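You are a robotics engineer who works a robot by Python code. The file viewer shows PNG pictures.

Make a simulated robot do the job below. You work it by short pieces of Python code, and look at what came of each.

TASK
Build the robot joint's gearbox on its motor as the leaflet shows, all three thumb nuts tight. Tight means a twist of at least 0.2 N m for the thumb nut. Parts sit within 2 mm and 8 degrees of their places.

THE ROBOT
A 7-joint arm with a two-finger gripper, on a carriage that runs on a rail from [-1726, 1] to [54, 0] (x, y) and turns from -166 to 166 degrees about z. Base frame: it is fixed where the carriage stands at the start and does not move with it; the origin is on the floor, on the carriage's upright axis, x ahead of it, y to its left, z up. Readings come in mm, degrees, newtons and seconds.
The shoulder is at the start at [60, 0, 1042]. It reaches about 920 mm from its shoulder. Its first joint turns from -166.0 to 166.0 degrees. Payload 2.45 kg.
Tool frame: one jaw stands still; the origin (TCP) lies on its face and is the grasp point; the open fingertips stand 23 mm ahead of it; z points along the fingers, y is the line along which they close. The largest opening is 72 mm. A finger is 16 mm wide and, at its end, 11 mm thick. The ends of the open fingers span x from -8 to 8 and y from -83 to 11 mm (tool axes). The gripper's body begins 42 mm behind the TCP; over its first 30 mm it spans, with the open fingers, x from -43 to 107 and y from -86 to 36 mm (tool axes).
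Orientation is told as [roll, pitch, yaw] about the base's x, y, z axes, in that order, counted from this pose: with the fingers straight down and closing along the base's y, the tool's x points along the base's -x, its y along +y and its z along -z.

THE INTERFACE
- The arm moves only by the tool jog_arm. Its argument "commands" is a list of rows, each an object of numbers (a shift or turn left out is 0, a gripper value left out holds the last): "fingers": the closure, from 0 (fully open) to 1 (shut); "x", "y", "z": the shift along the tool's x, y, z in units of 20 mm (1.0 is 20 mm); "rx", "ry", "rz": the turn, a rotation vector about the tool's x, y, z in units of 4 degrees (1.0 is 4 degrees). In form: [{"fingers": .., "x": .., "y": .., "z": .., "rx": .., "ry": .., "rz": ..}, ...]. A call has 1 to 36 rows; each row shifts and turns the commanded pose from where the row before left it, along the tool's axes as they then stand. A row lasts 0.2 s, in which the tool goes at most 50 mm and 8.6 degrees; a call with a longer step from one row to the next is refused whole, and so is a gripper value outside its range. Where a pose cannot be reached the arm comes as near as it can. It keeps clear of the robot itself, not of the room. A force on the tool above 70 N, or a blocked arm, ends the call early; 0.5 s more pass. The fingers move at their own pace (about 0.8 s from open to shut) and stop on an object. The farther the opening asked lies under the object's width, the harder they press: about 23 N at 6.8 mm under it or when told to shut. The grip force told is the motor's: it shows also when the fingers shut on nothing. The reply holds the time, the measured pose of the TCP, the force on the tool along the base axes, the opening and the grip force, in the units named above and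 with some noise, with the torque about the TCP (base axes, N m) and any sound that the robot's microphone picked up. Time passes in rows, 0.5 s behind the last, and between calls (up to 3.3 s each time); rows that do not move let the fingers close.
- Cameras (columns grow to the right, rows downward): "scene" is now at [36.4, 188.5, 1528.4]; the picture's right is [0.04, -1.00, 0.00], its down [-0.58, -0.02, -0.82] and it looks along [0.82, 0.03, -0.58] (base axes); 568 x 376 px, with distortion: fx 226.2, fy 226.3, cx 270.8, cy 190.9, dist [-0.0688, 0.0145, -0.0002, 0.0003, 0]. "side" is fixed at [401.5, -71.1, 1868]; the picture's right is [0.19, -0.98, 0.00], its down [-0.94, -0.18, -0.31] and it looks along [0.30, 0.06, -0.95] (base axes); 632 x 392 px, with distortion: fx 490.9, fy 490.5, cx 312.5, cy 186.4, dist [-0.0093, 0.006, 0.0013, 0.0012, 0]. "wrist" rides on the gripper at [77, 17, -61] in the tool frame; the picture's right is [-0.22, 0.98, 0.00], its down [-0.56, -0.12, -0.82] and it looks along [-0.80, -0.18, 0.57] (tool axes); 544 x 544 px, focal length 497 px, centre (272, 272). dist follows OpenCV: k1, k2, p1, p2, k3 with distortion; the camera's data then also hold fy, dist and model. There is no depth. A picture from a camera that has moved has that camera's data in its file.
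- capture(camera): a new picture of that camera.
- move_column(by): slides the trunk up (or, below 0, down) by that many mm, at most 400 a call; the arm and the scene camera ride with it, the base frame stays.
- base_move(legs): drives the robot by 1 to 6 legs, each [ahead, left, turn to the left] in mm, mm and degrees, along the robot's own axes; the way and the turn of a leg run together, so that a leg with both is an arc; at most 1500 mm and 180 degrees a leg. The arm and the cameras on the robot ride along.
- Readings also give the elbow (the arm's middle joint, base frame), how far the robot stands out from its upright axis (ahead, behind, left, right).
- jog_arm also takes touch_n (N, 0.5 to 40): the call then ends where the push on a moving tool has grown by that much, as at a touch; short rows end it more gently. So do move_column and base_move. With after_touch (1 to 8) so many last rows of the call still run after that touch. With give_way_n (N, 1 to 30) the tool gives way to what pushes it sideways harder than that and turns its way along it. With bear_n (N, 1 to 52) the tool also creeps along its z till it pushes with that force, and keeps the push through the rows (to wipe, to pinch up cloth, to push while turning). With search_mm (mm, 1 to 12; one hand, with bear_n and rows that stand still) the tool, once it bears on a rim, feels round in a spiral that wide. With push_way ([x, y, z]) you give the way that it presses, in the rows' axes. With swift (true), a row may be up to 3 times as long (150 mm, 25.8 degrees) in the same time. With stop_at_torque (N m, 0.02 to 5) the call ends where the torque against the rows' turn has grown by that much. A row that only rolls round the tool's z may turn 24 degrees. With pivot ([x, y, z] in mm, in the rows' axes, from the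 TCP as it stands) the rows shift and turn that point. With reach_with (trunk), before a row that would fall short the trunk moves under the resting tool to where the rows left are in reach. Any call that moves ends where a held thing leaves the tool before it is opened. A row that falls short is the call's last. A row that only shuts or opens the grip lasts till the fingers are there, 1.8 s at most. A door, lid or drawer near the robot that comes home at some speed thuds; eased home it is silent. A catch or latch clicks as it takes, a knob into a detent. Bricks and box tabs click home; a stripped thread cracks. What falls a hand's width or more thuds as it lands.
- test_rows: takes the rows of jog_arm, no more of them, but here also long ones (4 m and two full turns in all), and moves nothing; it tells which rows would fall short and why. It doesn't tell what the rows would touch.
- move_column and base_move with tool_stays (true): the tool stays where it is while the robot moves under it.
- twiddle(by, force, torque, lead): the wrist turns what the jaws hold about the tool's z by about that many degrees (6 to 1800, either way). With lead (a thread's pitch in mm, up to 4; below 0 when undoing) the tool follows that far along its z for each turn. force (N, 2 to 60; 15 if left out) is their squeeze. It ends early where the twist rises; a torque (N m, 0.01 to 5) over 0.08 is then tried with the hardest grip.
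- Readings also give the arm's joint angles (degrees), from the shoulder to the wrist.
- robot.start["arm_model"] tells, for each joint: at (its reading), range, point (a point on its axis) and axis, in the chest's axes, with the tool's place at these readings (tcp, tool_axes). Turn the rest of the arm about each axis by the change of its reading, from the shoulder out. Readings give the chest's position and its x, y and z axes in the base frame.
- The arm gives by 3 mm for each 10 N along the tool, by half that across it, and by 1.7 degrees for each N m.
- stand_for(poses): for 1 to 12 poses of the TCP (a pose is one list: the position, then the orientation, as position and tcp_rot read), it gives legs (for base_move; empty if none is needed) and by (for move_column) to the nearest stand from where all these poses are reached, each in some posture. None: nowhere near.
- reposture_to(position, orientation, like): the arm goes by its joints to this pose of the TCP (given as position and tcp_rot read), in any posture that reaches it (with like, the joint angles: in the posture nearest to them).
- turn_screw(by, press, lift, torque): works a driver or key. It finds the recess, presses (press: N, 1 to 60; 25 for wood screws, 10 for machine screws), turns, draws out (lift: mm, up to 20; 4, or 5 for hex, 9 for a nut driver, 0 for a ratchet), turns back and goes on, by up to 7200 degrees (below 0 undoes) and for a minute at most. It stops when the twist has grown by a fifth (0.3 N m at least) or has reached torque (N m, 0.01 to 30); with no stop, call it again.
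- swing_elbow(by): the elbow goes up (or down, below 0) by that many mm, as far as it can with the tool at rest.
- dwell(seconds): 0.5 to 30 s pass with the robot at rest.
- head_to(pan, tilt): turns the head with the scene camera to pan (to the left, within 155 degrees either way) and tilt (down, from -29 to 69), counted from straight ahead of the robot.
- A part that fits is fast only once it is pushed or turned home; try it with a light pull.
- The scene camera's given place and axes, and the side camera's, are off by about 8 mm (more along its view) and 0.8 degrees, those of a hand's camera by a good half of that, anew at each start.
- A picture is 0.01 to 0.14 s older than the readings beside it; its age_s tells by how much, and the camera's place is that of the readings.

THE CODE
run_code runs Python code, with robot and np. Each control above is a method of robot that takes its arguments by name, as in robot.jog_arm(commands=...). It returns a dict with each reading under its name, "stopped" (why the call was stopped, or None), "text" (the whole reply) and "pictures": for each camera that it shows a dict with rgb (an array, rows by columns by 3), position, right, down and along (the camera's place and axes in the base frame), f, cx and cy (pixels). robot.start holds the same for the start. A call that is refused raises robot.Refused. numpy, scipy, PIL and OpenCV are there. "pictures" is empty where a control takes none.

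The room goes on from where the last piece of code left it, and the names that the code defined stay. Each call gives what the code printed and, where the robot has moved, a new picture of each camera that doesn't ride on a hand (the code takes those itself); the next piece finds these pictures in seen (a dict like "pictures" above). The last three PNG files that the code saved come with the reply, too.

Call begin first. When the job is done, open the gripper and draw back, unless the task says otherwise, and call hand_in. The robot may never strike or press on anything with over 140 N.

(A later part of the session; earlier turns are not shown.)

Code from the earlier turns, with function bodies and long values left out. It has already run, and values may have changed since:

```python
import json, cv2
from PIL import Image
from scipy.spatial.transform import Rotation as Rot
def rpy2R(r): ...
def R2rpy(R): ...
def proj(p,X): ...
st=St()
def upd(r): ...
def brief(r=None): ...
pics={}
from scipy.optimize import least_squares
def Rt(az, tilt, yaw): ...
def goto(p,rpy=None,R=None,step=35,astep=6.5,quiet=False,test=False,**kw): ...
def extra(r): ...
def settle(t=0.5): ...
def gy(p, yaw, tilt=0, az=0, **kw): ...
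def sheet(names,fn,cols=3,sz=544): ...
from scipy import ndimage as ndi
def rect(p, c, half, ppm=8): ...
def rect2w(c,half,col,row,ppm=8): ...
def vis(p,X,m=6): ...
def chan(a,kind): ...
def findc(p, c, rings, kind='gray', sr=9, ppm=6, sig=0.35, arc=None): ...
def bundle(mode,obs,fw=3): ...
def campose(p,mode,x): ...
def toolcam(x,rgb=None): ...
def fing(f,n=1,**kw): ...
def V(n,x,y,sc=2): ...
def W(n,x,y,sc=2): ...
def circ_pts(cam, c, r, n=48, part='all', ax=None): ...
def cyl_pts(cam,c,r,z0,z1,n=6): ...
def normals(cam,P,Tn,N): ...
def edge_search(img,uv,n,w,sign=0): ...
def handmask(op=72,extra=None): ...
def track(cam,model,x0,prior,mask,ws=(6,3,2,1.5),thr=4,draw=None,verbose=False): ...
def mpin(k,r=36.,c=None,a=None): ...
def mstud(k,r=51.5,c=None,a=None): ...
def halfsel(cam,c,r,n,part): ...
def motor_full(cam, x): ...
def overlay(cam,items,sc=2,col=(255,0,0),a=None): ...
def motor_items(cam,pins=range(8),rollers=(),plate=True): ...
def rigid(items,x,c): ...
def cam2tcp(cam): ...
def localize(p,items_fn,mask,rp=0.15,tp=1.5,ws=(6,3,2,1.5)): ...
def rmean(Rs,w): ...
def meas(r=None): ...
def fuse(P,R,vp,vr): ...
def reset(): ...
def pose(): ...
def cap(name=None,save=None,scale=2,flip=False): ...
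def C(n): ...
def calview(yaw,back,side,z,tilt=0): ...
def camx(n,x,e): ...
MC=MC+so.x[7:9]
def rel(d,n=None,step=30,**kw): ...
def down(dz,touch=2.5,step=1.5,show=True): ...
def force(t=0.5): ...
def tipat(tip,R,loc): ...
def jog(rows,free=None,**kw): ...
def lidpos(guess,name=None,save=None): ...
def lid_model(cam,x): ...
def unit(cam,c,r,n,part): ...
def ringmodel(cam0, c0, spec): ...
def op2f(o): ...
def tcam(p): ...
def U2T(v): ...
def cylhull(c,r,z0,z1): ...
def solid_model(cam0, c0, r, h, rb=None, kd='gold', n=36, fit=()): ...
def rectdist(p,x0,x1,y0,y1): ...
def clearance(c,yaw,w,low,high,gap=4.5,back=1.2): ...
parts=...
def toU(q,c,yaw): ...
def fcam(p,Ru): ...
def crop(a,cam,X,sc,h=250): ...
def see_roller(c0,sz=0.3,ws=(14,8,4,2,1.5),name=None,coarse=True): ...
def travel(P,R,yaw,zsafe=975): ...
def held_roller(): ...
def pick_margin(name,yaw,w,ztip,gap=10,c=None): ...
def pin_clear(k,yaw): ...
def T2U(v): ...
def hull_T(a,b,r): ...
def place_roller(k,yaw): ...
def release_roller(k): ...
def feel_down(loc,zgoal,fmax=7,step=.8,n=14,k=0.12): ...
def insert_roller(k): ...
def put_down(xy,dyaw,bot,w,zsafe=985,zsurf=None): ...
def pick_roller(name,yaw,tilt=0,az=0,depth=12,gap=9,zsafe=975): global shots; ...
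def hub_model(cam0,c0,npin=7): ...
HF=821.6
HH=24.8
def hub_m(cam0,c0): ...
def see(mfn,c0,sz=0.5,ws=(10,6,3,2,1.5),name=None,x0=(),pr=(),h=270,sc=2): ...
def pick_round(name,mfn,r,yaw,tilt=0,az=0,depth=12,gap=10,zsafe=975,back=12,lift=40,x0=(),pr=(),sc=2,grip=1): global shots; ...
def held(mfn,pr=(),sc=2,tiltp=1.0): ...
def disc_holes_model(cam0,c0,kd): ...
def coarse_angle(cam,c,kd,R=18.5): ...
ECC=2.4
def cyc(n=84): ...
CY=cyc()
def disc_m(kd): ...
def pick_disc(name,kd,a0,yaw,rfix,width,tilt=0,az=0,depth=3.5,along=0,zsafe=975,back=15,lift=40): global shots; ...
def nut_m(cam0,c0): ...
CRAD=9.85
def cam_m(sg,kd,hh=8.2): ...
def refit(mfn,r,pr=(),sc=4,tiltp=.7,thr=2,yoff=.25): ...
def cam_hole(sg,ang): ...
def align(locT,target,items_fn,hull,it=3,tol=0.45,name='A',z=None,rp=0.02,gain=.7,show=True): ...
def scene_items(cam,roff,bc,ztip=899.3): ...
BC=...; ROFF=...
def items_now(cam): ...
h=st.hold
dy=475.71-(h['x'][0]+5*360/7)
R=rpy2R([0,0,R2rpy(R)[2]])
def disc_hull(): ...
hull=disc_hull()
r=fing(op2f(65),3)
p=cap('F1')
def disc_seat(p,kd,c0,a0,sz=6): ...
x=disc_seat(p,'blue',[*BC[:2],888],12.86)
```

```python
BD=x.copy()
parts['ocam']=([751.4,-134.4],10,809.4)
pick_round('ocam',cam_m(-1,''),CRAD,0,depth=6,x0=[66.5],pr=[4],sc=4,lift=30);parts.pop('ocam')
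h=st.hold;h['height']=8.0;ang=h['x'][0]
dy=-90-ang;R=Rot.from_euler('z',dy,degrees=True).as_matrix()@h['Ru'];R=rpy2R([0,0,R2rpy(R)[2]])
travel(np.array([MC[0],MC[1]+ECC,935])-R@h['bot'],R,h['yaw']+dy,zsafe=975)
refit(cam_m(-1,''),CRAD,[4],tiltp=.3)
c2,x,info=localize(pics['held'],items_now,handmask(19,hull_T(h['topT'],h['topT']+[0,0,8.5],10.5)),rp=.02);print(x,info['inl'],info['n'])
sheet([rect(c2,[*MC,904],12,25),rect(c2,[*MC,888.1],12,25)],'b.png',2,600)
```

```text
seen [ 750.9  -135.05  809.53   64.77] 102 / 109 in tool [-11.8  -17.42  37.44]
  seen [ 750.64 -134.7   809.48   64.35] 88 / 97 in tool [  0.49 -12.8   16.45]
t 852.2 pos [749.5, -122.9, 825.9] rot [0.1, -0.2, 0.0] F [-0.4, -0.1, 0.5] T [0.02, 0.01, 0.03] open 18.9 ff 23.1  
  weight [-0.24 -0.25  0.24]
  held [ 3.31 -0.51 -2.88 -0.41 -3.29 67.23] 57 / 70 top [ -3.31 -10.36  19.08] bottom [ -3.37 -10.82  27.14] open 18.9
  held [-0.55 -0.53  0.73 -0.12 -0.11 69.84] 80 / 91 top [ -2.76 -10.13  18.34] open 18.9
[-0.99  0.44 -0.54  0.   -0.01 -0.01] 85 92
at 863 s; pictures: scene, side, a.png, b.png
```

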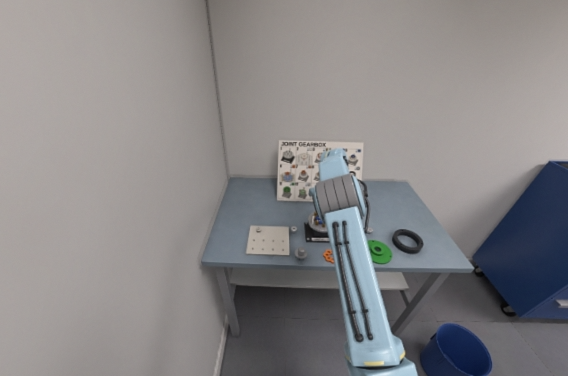

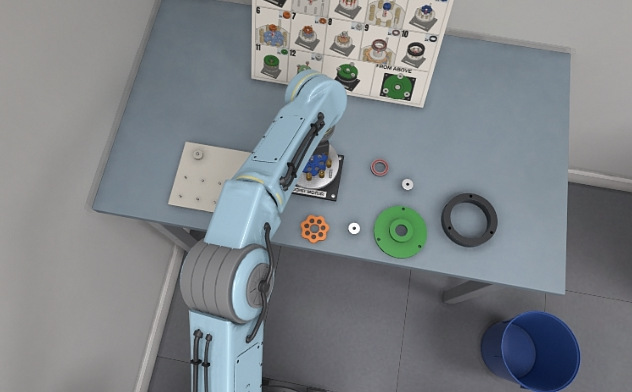

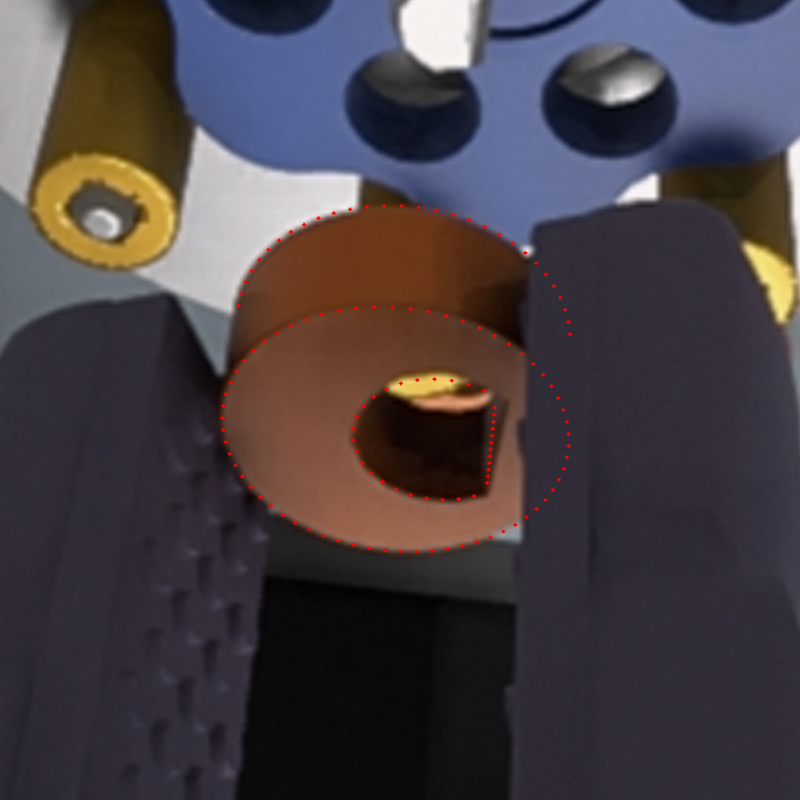

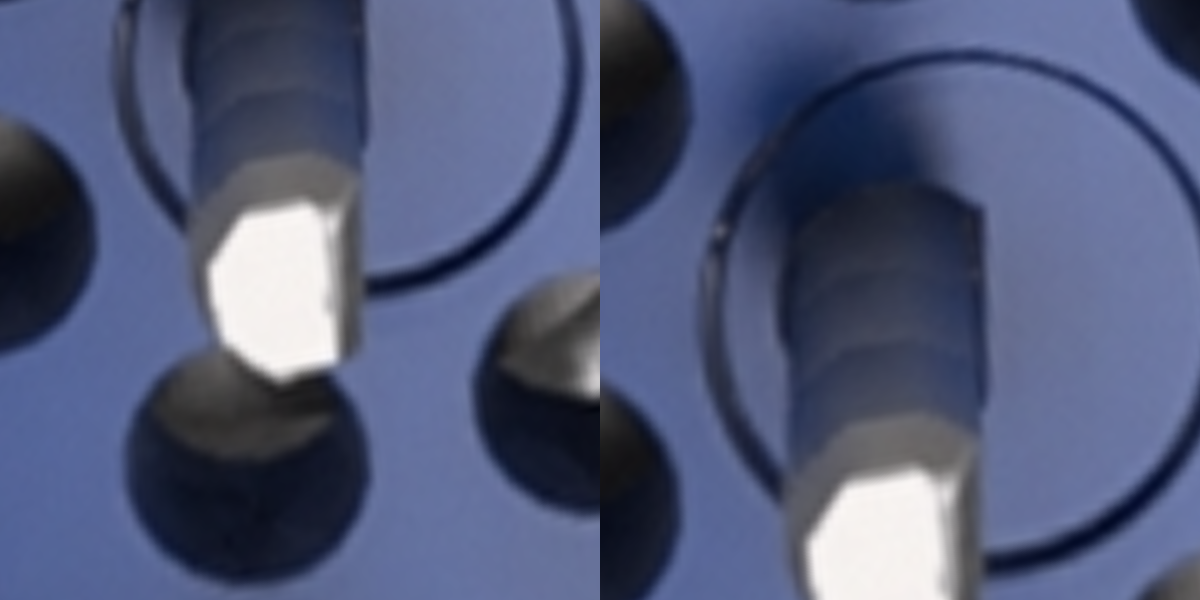

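```python
p=pics['held'];cam=fcam(p,h['Ru']);ims=[]
for top,ang_ in(([0,-9.65,16.2],66),([-2.76,-10.13,18.34],66)):
    c=h['Ru']@np.array(top);m=cam_m(-1,'')(cam,c)
    ims.append(crop(overlay(cam,m(cam,[*c,ang_]),8),cam,h['Ru']@[0,-9.65,19],8,420))
ims.append(crop(cv2.resize(p['rgb'],None,fx=8,fy=8,interpolation=cv2.INTER_CUBIC),cam,h['Ru']@[0,-9.65,19],8,420))
ims.append(rect(cam,h['Ru']@[0,-9.65,16.2],12,35))
sheet(ims,'a.png',2,840);print(R2rpy(h['Ru']))
```

```text
[-0.  0. -0.]
at 863 s; pictures: a.png
```

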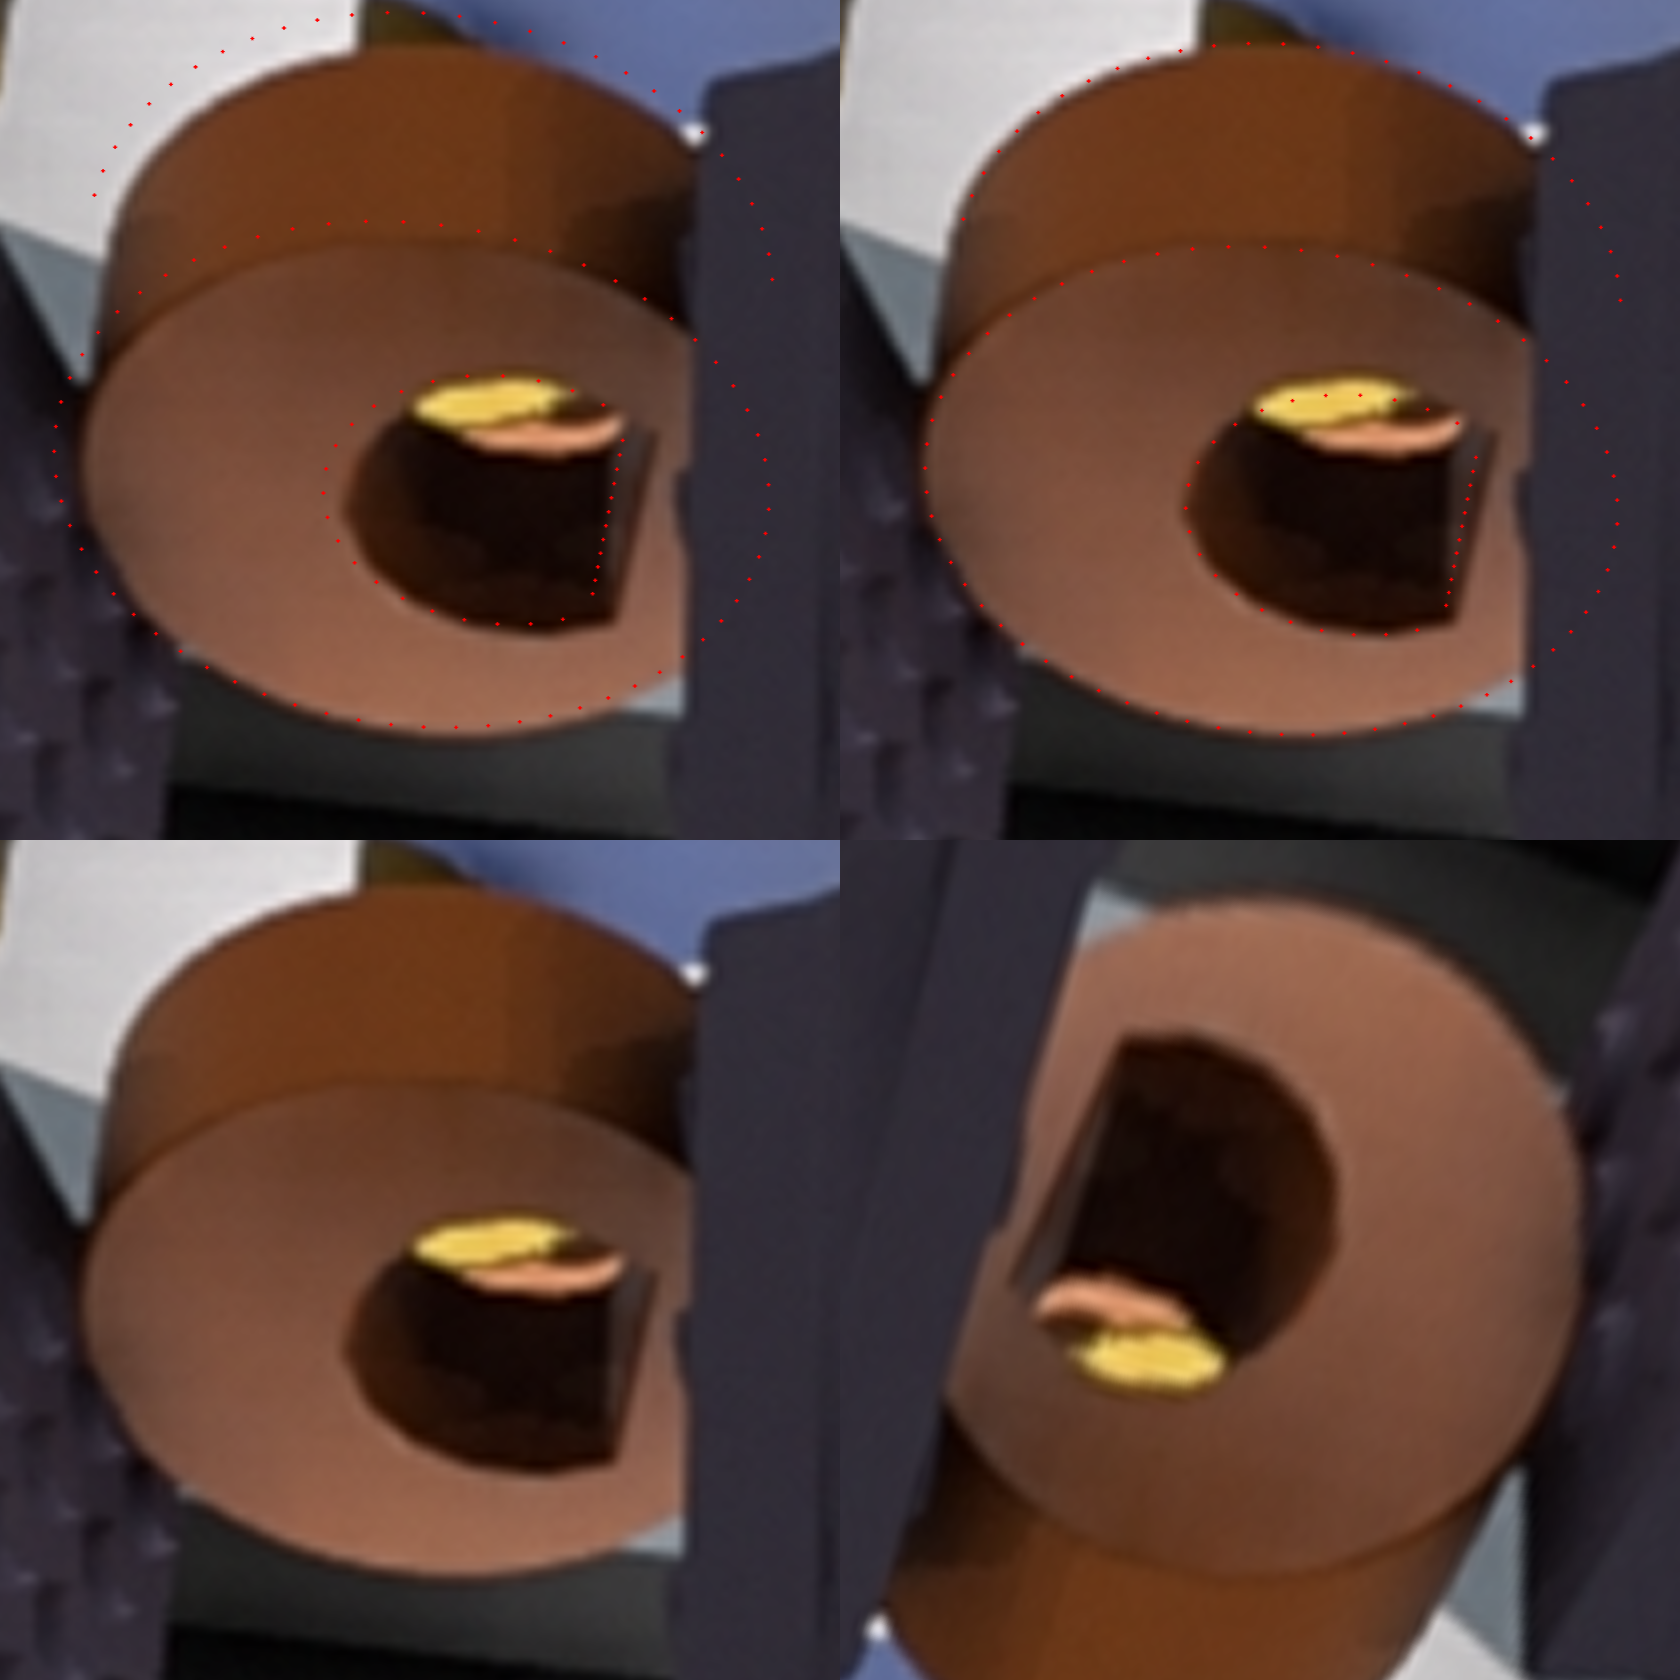

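```python
h['topT']=np.array([-1.3,-9.55,16.9]);ang=66.5
hole=cam_hole(-1,ang);print(hole)
dy=-88.5-ang;R=rpy2R([0,0,dy]);st.yaw=dy
hull=hull_T(h['topT'],h['topT']+[0,0,8.5],10.5)
goto(np.array([*MC,925])-R@hole,R=R,step=5,quiet=True)
Q,e,_=align(hole,MC,items_now,hull,it=2,tol=.6,show=False)
goto(np.array([*MC,907])-R@hole,R=R,step=5,quiet=True)
Q,e,_=align(hole,MC,items_now,hull,it=4,z=907,tol=.5)
r=down(Q[2]-897,touch=4,step=.7);print((st.P+st.R@hole),force())
cap('x','c.png',1.5)
```

```text
[-2.26 -7.35 24.9 ]
  held at [769.35   4.25 924.95] err [-0.1   0.58] rpy [   0.02   -0.   -154.99] corr [-0.13  0.28  0.12] inl 86 / 88
  held at [769.44   4.66 906.66] err [-0.19  0.17] rpy [  -0.06   -0.41 -155.  ] corr [-0.41  0.06  0.09] inl 117 / 120
t 869.2 pos [773.6, -1.0, 921.7] rot [0.0, 0.0, -155.0] F [0.0, 0.0, -0.9] T [0.01, -0.01, 0.01] open 18.9 ff 22.9  
[769.2    4.84 897.1 ] [-0.1   0.11 -0.07]
at 870 s; pictures: scene, side, b.png, c.png
```

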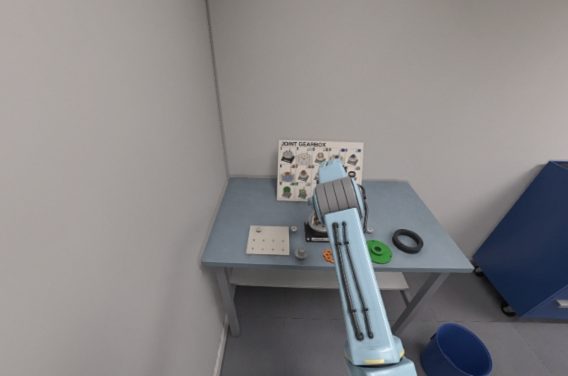

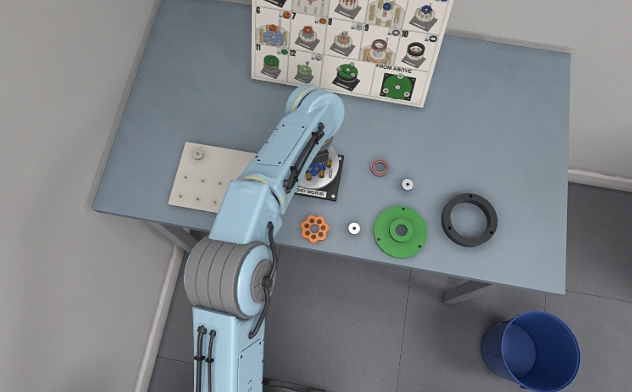

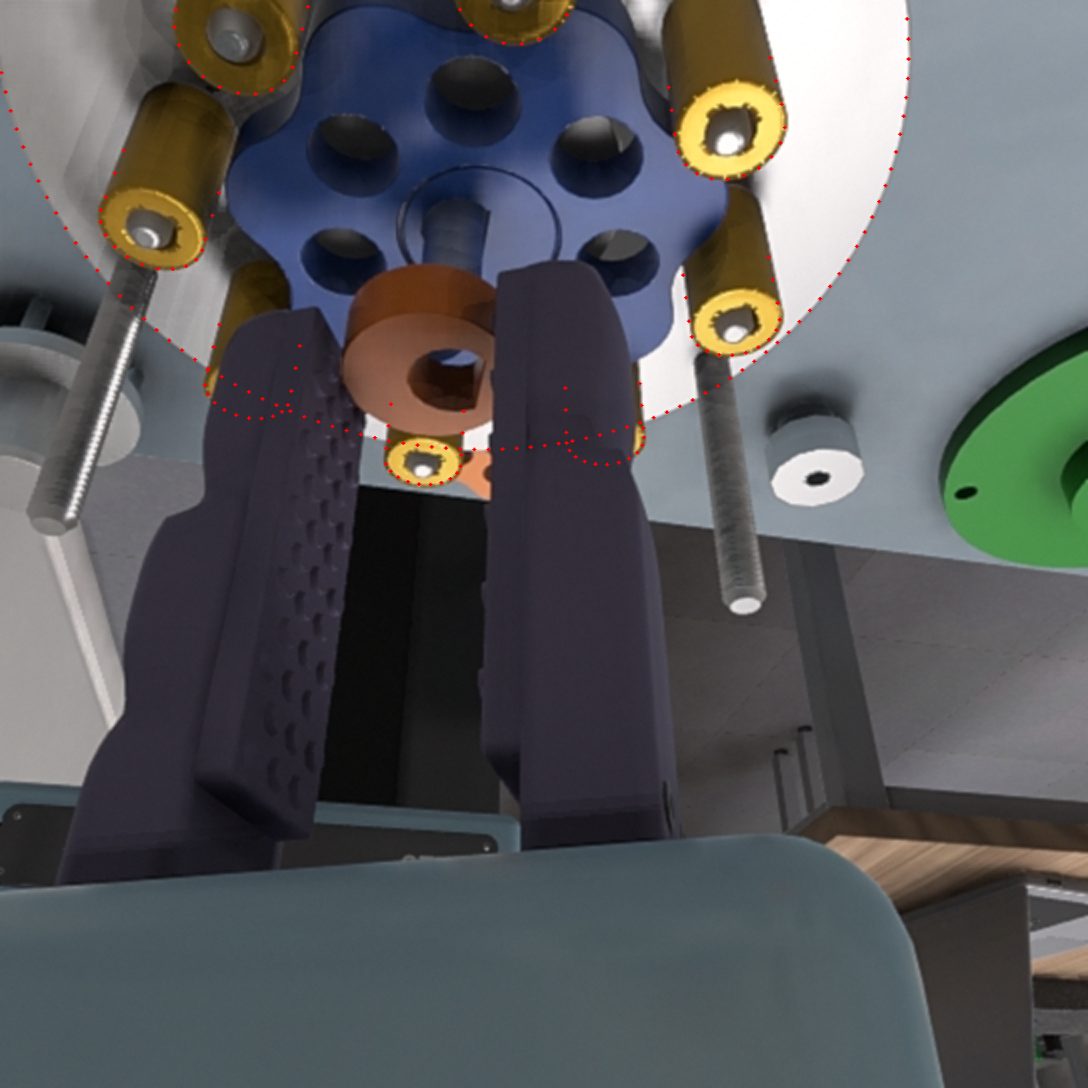

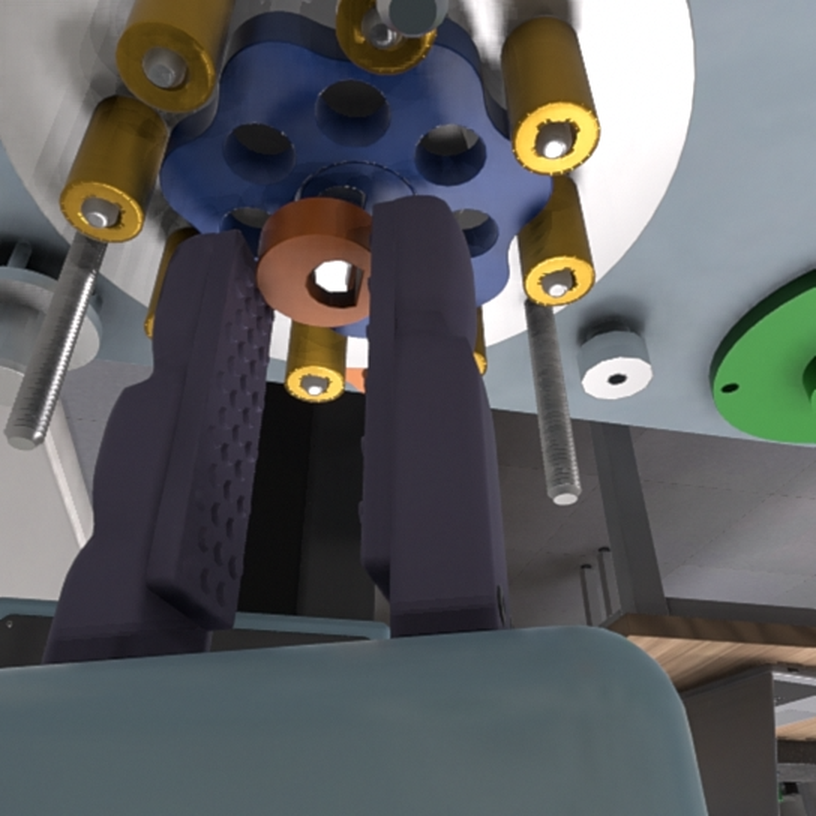

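```python
r=down(6,touch=4,step=1.5);print((st.P+st.R@hole))
assert not r['stopped']
r=down(6,touch=3,step=.6);print((st.P+st.R@hole),force())
fing(op2f(22.8),2);brief();rel(st.R[:,1]*1.2);rel([0,0,18],n=6);rel([0,0,27],n=2);brief()
fing(0)
vs=[]
for yaw,back,side in((-157,22,32),(-67,22,32),(22,22,32)):
    a=np.radians(yaw);f=np.array([np.cos(a),np.sin(a)]);l=np.array([-f[1],f[0]])
    gy([*(MC-back*f+side*l),958],yaw,quiet=True);settle();n='O%d'%(len(vs)+2);cap(n);vs.append(n)
def multi(vs,extra_fn,x0,prior,draw=True):
    """refit the rollers' offsets together with more things seen in several views"""
    global ROFF
    cams={n:localize(pics[n],items_now,handmask(),rp=0.02)[0] for n in vs};x=np.array(x0,float);x0=x.copy();k=len(x)
    for it in range(3):
        D=[];fns={n:extra_fn(cams[n],x) for n in vs}
        for n in vs:
            cam=cams[n];its=scene_items(cam,ROFF,None)+fns[n](cam,x);mask=handmask();UV=[];NN=[];OK=[];imgs={}
            for P,Tn,N,kd,sg in its:
                if kd not in imgs: imgs[kd]=ndi.gaussian_filter(cam['rgb'].astype(np.float32),(.6,.6,0)) if kd=='rgb' else ndi.gaussian_filter(chan(cam['rgb'],kd),.6)
                if not len(P): continue
                uv,nn=normals(cam,P,Tn,N);d,m=edge_search(imgs[kd],uv,nn,[5,2.5,2][it],sg);ui=np.clip(uv.astype(int),0,543)
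                UV.append(uv+nn*d[:,None]);NN.append(nn);OK.append((m>3)&(uv.min(1)>4)&(uv.max(1)<540)&(mask[ui[:,1],ui[:,0]]==0))
            D.append((np.concatenate(UV),np.concatenate(NN),np.concatenate(OK)))
        def res(z):
            out=[]
            for i,n in enumerate(vs):
                P=np.concatenate([q[0] for q in scene_items(cams[n],z[:16].reshape(8,2),None)+fns[n](cams[n],z[16:16+k])])+z[16+k+3*i:19+k+3*i]
                out.append(((proj(cams[n],P)-D[i][0])*D[i][1]).sum(1)[D[i][2]])
            return np.r_[np.concatenate(out),z[:16]*1.0,z[16+k:]*.3,.5*(z[16:16+k]-x0)/prior]
        so=least_squares(res,np.r_[ROFF.ravel(),x,np.zeros(3*len(vs))],loss='cauchy',f_scale=.6,max_nfev=12)
        ROFF=so.x[:16].reshape(8,2);x=so.x[16:16+k]
        for i,n in enumerate(vs): cams[n]['position']=cams[n]['position']-so.x[16+k+3*i:19+k+3*i]
    if draw: sheet([overlay(cams[n],scene_items(cams[n],ROFF,None)+fns[n](cams[n],x))[0:600,0:600] for n in vs],'a.png',3,600)
    return x,cams
def ex1(cam0,x):
    t,d=unit(cam0,x[:3],10,40,'all');md=disc_m('blue')(cam0,x[3:6])
    def m(cam,x): return [(x[:3]+d*9.8,t,d,'rgb',0)]+md(cam,x[3:7])[1:]
    return m
x,cams=multi(vs,ex1,[MC[0],MC[1]+ECC,896,*BD[:2],888.2,BD[3]],np.array([1,1,1,1,1,1,2.]))
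print(x,x[:2]-MC,x[3:5]-MC,ROFF.T);OC=x[:3].copy();BD=x[3:].copy()
```

```text
t 870.9 pos [774.1, -1.9, 915.4] rot [0.0, 0.0, -155.0] F [0.5, -0.2, 0.2] T [-0.03, 0.01, 0.03] open 18.9 ff 23.1  
[769.05   4.84 890.97]
t 873.2 pos [774.2, -0.6, 913.3] rot [0.0, 0.0, -155.0] F [0.1, 0.2, 0.4] T [-0.02, 0.02, -0.01] open 18.9 ff 22.6 STOP stopped in row 9: the force on the tool changed by as much as was asked; the commanded pose now lies on the row's line, as far along as the tool got
   >> stopped in row 9: the force on the tool changed by as much as was asked; the commanded pose now lies on the row's line, as far along as the tool got
[769.04   5.26 888.33] [0.17 0.42 0.1 ]
t 874.5 pos [774.3, -0.8, 913.3] rot [0.0, 0.0, -155.0] F [0.1, -0.3, -0.2] T [-0.01, -0.02, 0.02] open 22.7 ff 0.1  
t 877.2 pos [775.4, -1.7, 958.0] rot [0.0, 0.0, -154.9] F [-0.4, 0.1, 0.1] T [0.0, 0.02, 0.01] open 22.7 ff 0.0  
[768.89   7.6  895.88 768.63   2.21 887.93  11.45] [-0.36  2.78] [-0.62 -2.62] [[-0.1  -0.46 -0.22 -0.32 -0.27 -0.24  0.08  0.16]
 [-0.48 -0.26 -0.36  0.02 -0.08 -0.39 -0.35 -0.34]]
at 887 s; pictures: scene, side, a.png
```

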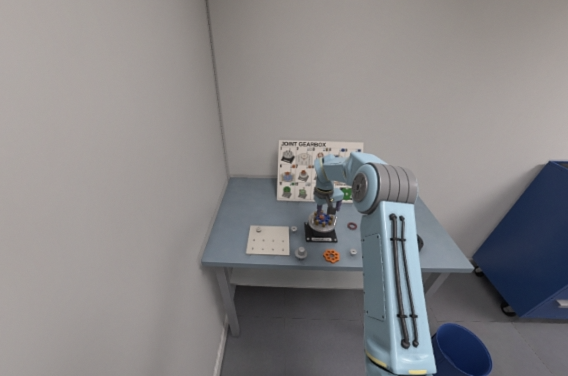

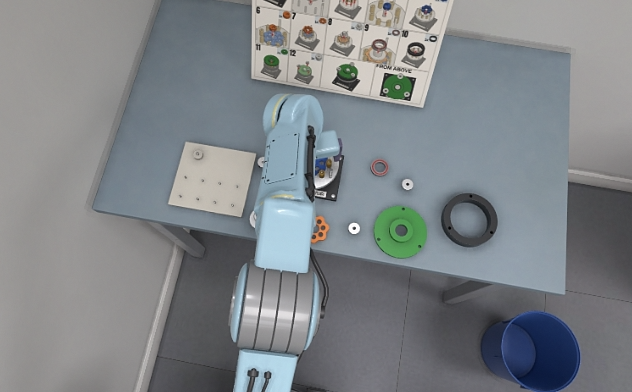

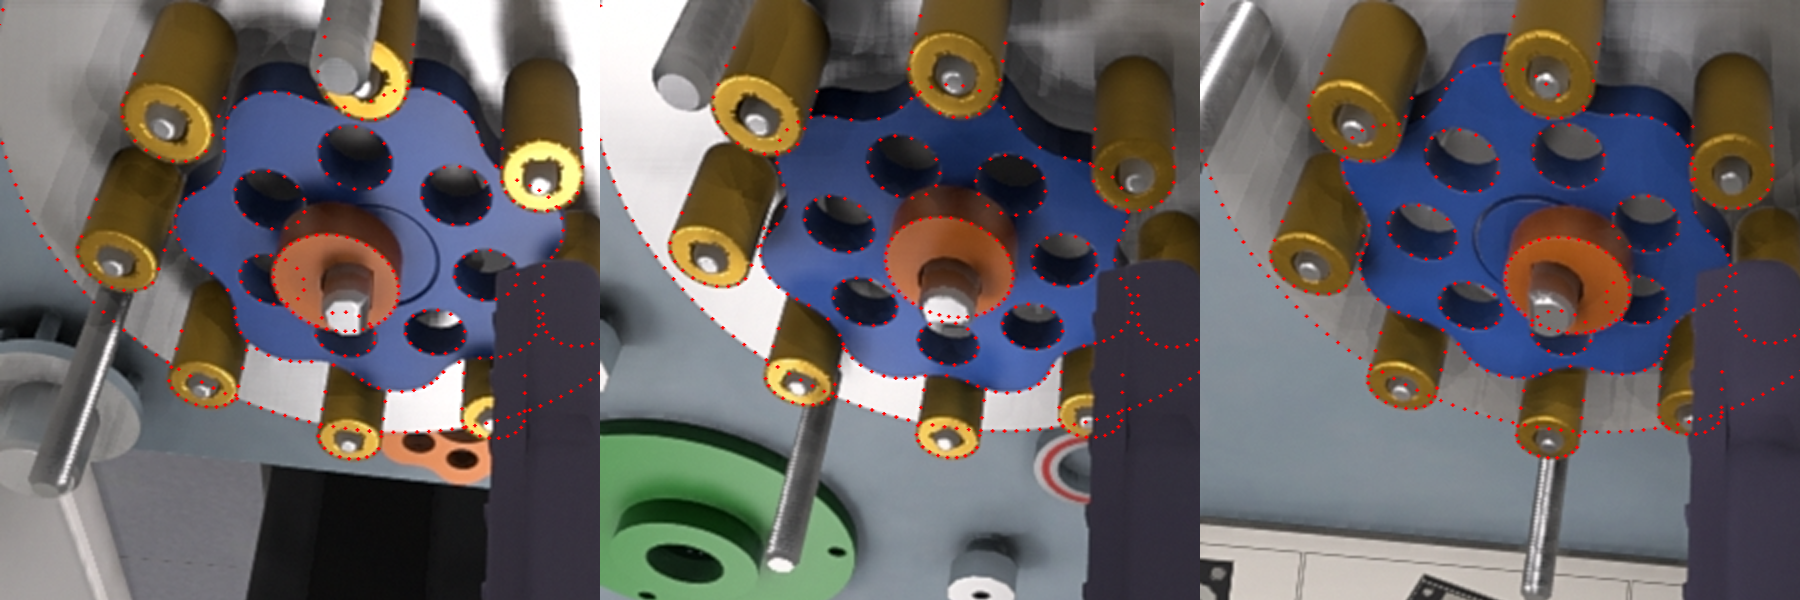

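```python
pick_disc('odisc','red',29.1,-9.5,31.55,60.65,depth=3.4,back=10);parts.pop('odisc')
h=st.hold;h['off']=180
dy=(12.0+360/7)-(h['x'][0]+360/7);R=rpy2R([0,0,R2rpy(h['Ru'])[2]+dy]);print(dy)
TG=np.array([768.85,7.35])
travel(np.array([*TG,935])-R@h['bot'],R,h['yaw']+dy,zsafe=980)
x=refit(disc_m('red'),31.55,[2],sc=2,tiltp=1.5,thr=3)
hull=disc_hull()
Q,e,_=align(h['bot'],TG,items_now,hull,it=2,tol=.6,show=False)
goto(np.array([*TG,906])-st.R@h['bot'],step=5,quiet=True)
Q,e,_=align(h['bot'],TG,items_now,hull,it=2,tol=.6,z=906,show=False)
goto(np.array([*TG,899.5])-st.R@h['bot'],step=2,quiet=True)
Q,e,_=align(h['bot'],TG,items_now,hull,it=4,tol=.4,z=899)
```

```text
seen [642.56 -24.1  808.72  29.13] 175 / 185 in tool [ -8.62 -32.99  45.23]
  seen [642.73 -24.38 809.32  29.09] 166 / 183 in tool [ -0.27 -35.69  27.28]
  seen [642.69 -24.28 809.12  29.05] 154 / 180 in tool [  0.31 -35.43  18.95]
t 897.5 pos [647.2, 7.9, 828.2] rot [-0.1, 0.3, -9.4] F [-0.7, 0.6, 0.9] T [-0.03, 0.01, 0.0] open 59.6 ff 22.6  
  weight [ 0.19  0.45 -0.36]
  held [-0.18  0.55  0.37 -0.4   0.26 29.12] 151 / 172 top [  0.14 -31.01  18.4 ] bottom [  0.09 -30.97  26.3 ] open 59.6
-17.12167649438875
  held [ 0.04  0.23 -0.02 -0.28  0.25 29.16] 159 / 183 top [  0.1  -31.07  18.42] open 59.6
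  held at [768.93   7.23 934.1 ] err [-0.08  0.12] rpy [ -0.11  -0.11 -26.55] corr [ 0.02 -0.11  0.8 ] inl 38 / 44
  held at [769.13   8.03 905.55] err [-0.28 -0.68] rpy [ -0.14  -0.18 -26.55] corr [ 0.26 -0.43  0.38] inl 35 / 38
  held at [769.13   8.02 905.67] err [-0.28 -0.67] rpy [ -0.14  -0.18 -26.55] corr [ 0.15 -0.3   0.35] inl 34 / 37
  held at [768.71   6.89 900.21] err [0.14 0.46] rpy [ -0.15  -0.2  -26.54] corr [0.32 0.15 0.01] inl 29 / 30
  held at [768.75   6.87 898.63] err [0.1  0.48] rpy [ -0.14  -0.17 -26.55] corr [0.22 0.36 0.71] inl 27 / 27
  held at [768.76   6.88 898.73] err [0.09 0.47] rpy [ -0.14  -0.17 -26.55] corr [0.22 0.34 0.63] inl 27 / 27
  held at [768.83   6.9  899.66] err [0.02 0.45] rpy [ -0.16  -0.18 -26.54] corr [ 0.43  0.36 -0.32] inl 29 / 29
at 912 s; pictures: scene, side, a.png, b.png
```

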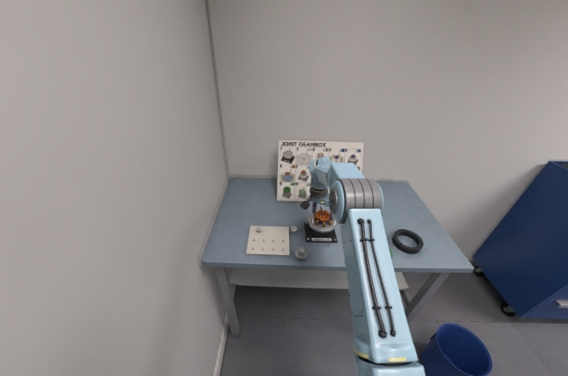

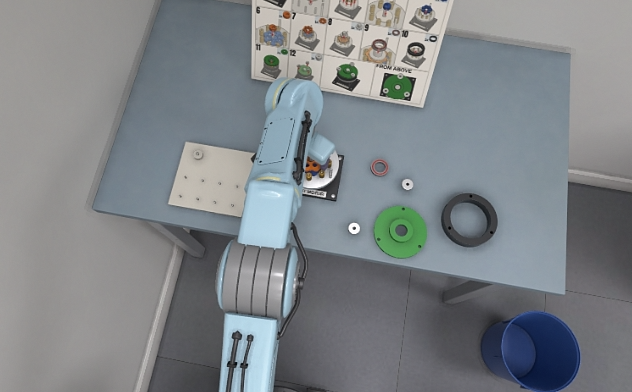

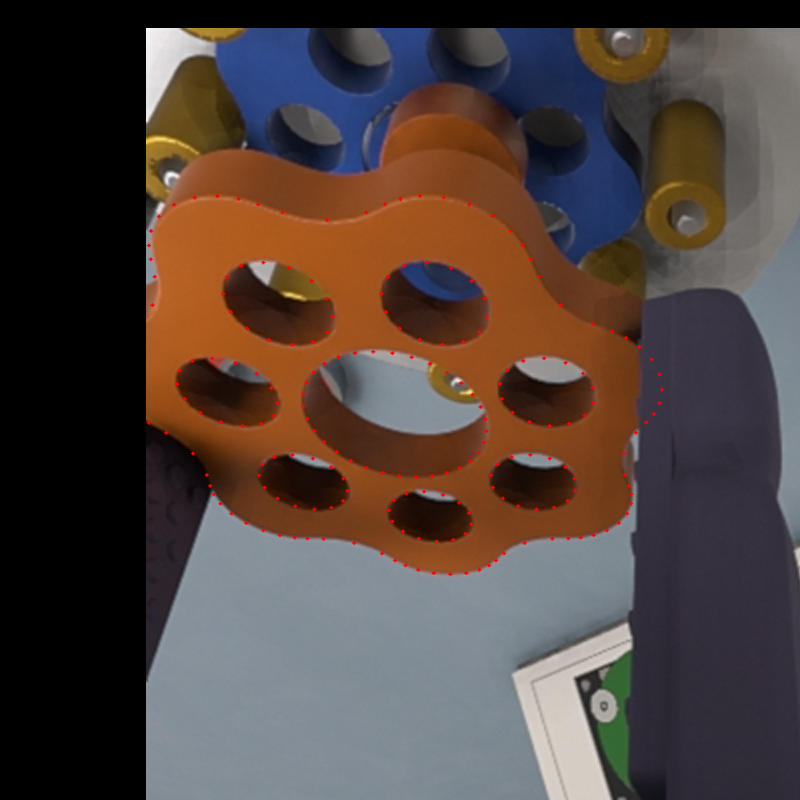

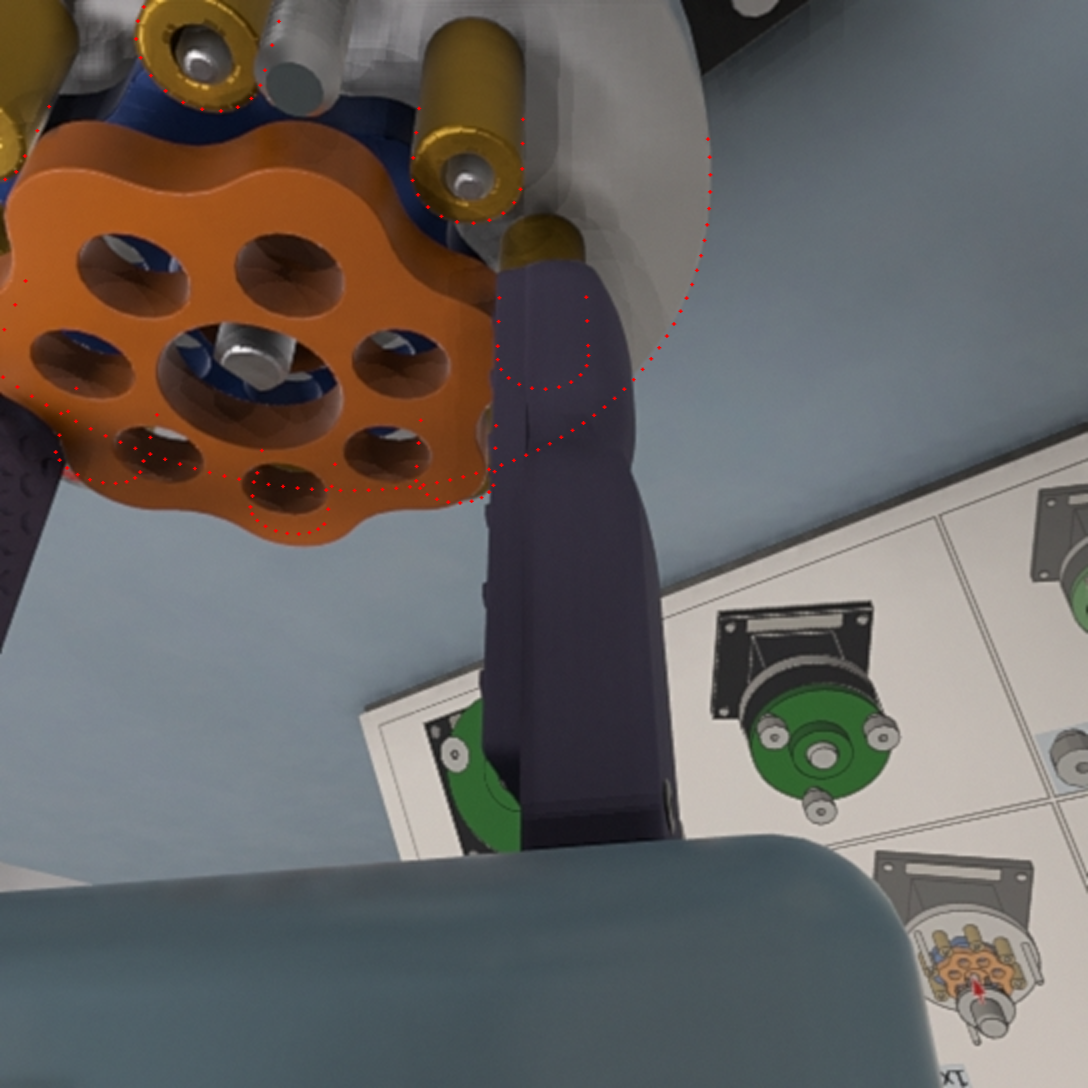

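```python
r=down(6.2,touch=3,step=.5);print(st.P+st.R@h['bot'],force())
Q,e,_=align(h['bot'],TG,items_now,hull,it=1);print(force())
```

```text
t 914.4 pos [782.9, 35.6, 920.2] rot [-0.2, -0.3, -26.6] F [0.3, -1.3, 0.0] T [0.02, 0.02, 0.02] open 59.6 ff 23.0  
[768.88   7.03 893.53] [-0.15 -0.27 -0.2 ]
  held at [768.98   7.18 893.71] err [-0.13  0.17] rpy [ -0.17  -0.2  -26.52] corr [0.23 0.05 0.19] inl 37 / 41
[ 0.85 -0.15 -0.08]
at 916 s; pictures: scene, side, b.png
```

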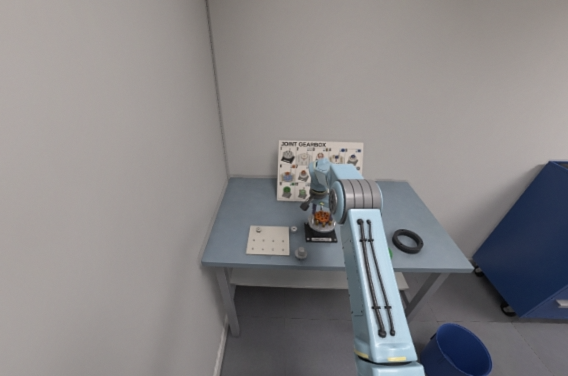

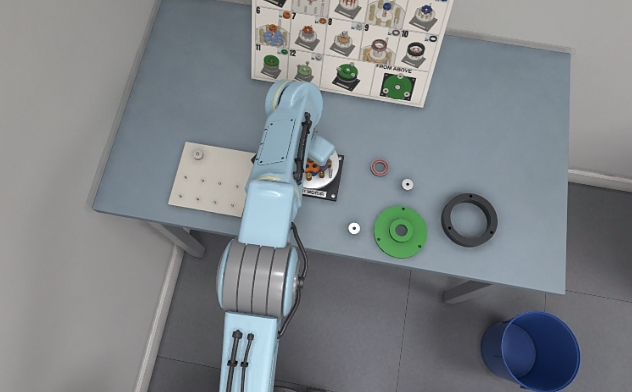

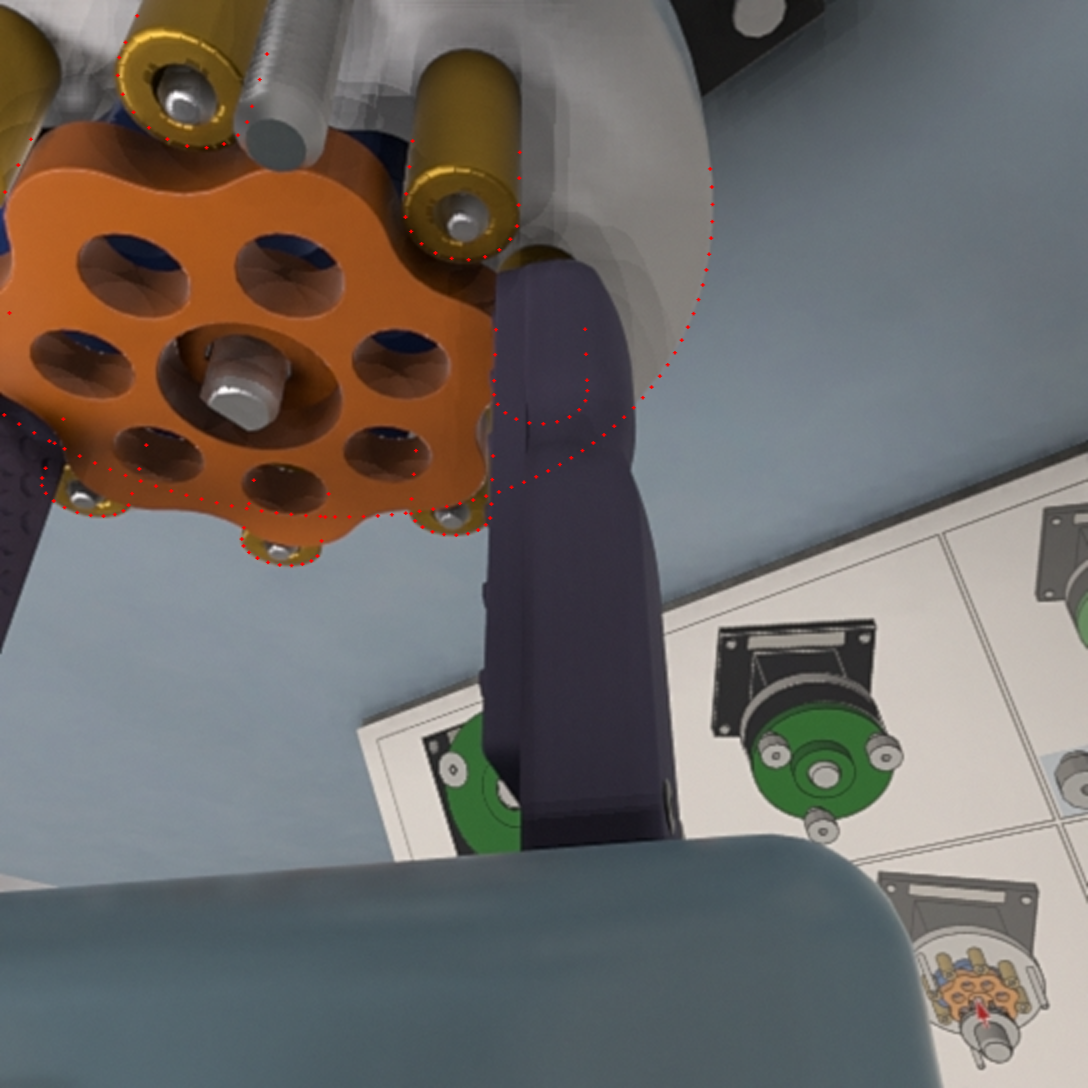

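```python
r=fing(op2f(63.8),3);brief();extra(r)
rel([0,0,4],n=2);rel([0,0,36],n=4);fing(0)
vs=[]
for yaw,back,side in((-22,22,32),(-112,22,32),(68,22,32)):
    a=np.radians(yaw);f=np.array([np.cos(a),np.sin(a)]);l=np.array([-f[1],f[0]])
    gy([*(MC-back*f+side*l),960],yaw,quiet=True);settle();n='P%d'%(len(vs)+2);cap(n);vs.append(n)
def ex2(cam0,x):
    md=disc_m('red')(cam0,x[:3])
    return lambda cam,x: md(cam,x[:4])
x,cams=multi(vs,ex2,[*TG,896,12.0],np.array([1,1,2,2.]));print(x,x[:2]-MC);OD=x.copy()
```

```text
t 917.0 pos [783.3, 35.3, 920.8] rot [-0.2, -0.3, -26.4] F [1.1, 1.9, 0.8] T [0.02, 0.0, 0.03] open 62.9 ff 0.1  
   >> mean force: [1.19, 0.88, 0.1]
[768.56   6.75 895.94  11.89] [-0.7   1.92]
at 932 s; pictures: scene, side, a.png
```

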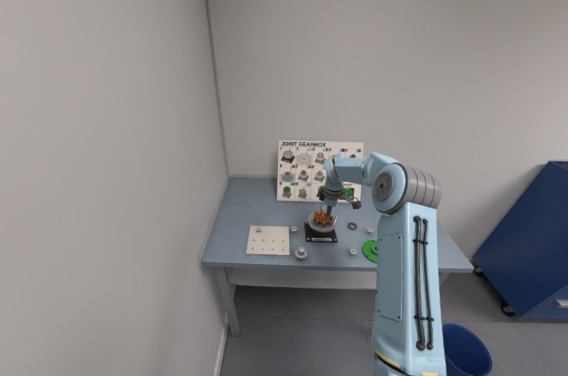

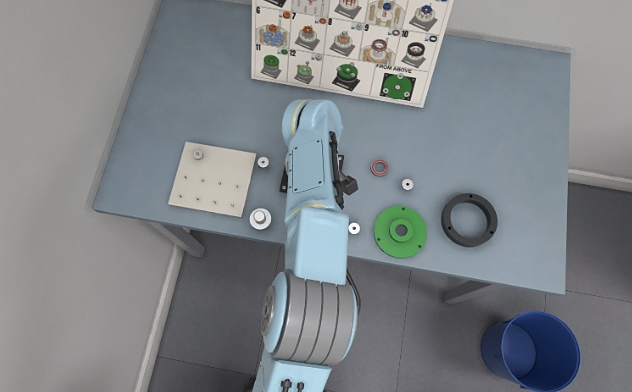

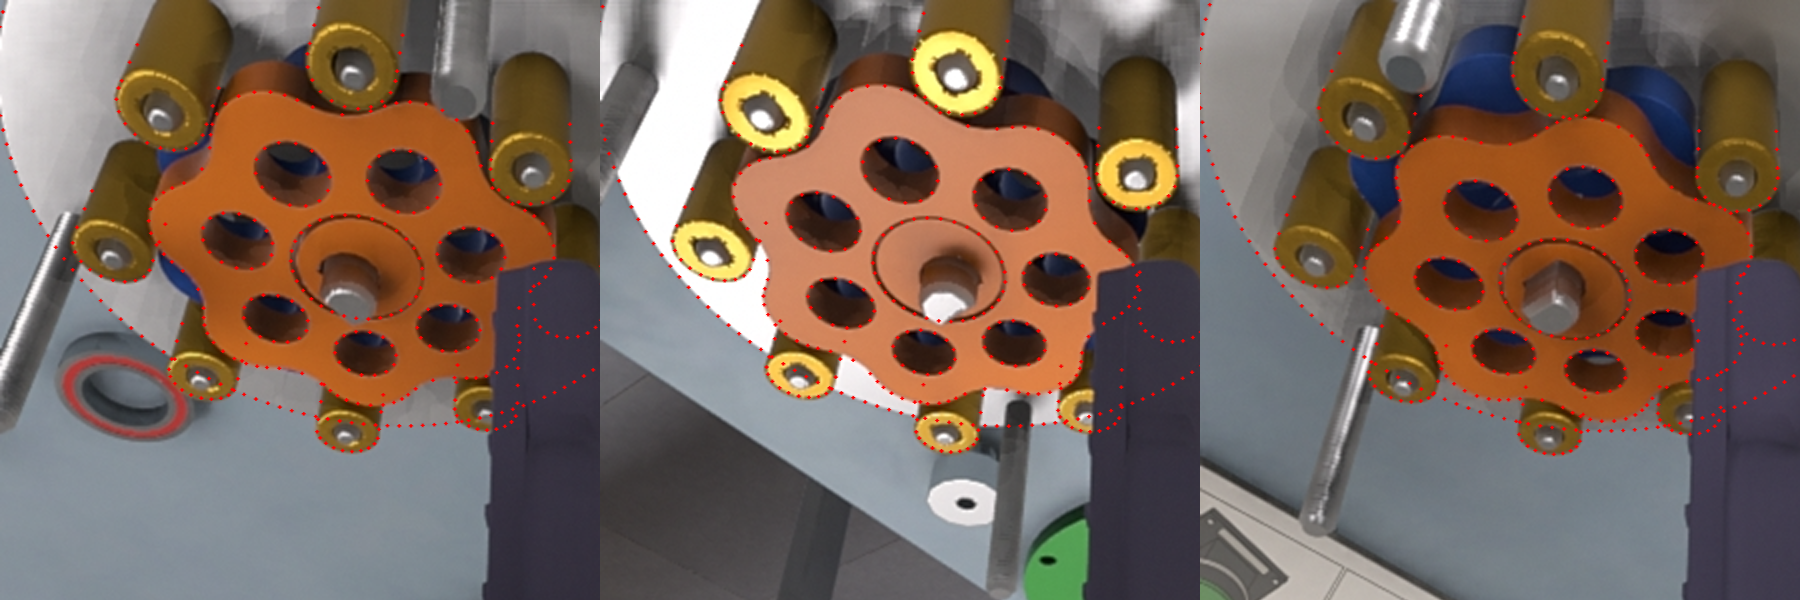

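```python
travel([552,130,850],Rt(0,0,0),0,zsafe=975);goto([552,130,822],step=10,quiet=True);settle();p=cap('U1');cam=C(p)
c0=np.array([640.6,95.3,HF+HH]);m=hub_m(cam,c0)
x,info=track(cam,m,c0,[3,3,.5],handmask(),ws=(8,4,2,1.5));print(x,info['inl'],info['n']);HB=x.copy()
Image.fromarray(crop(overlay(cam,m(cam,x),6),cam,x-[0,0,26],6,600)).save('a.png')
travel([640,215,880],Rt(0,0,-80),-80,zsafe=900);goto([668,200,850],step=10,quiet=True);settle();p=cap('U2');cam=C(p)
m=hub_m(cam,c0);x,info=track(cam,m,c0,[3,3,.5],handmask(),ws=(8,4,2,1.5));print(x,info['inl'],info['n'])
Image.fromarray(crop(overlay(cam,m(cam,x),6),cam,x-[0,0,26],6,600)).save('b.png')
```

```text
[639.48  96.71 846.32] 40 40
[641.23  96.7  846.86] 55 55
at 945 s; pictures: scene, side, a.png, b.png
```

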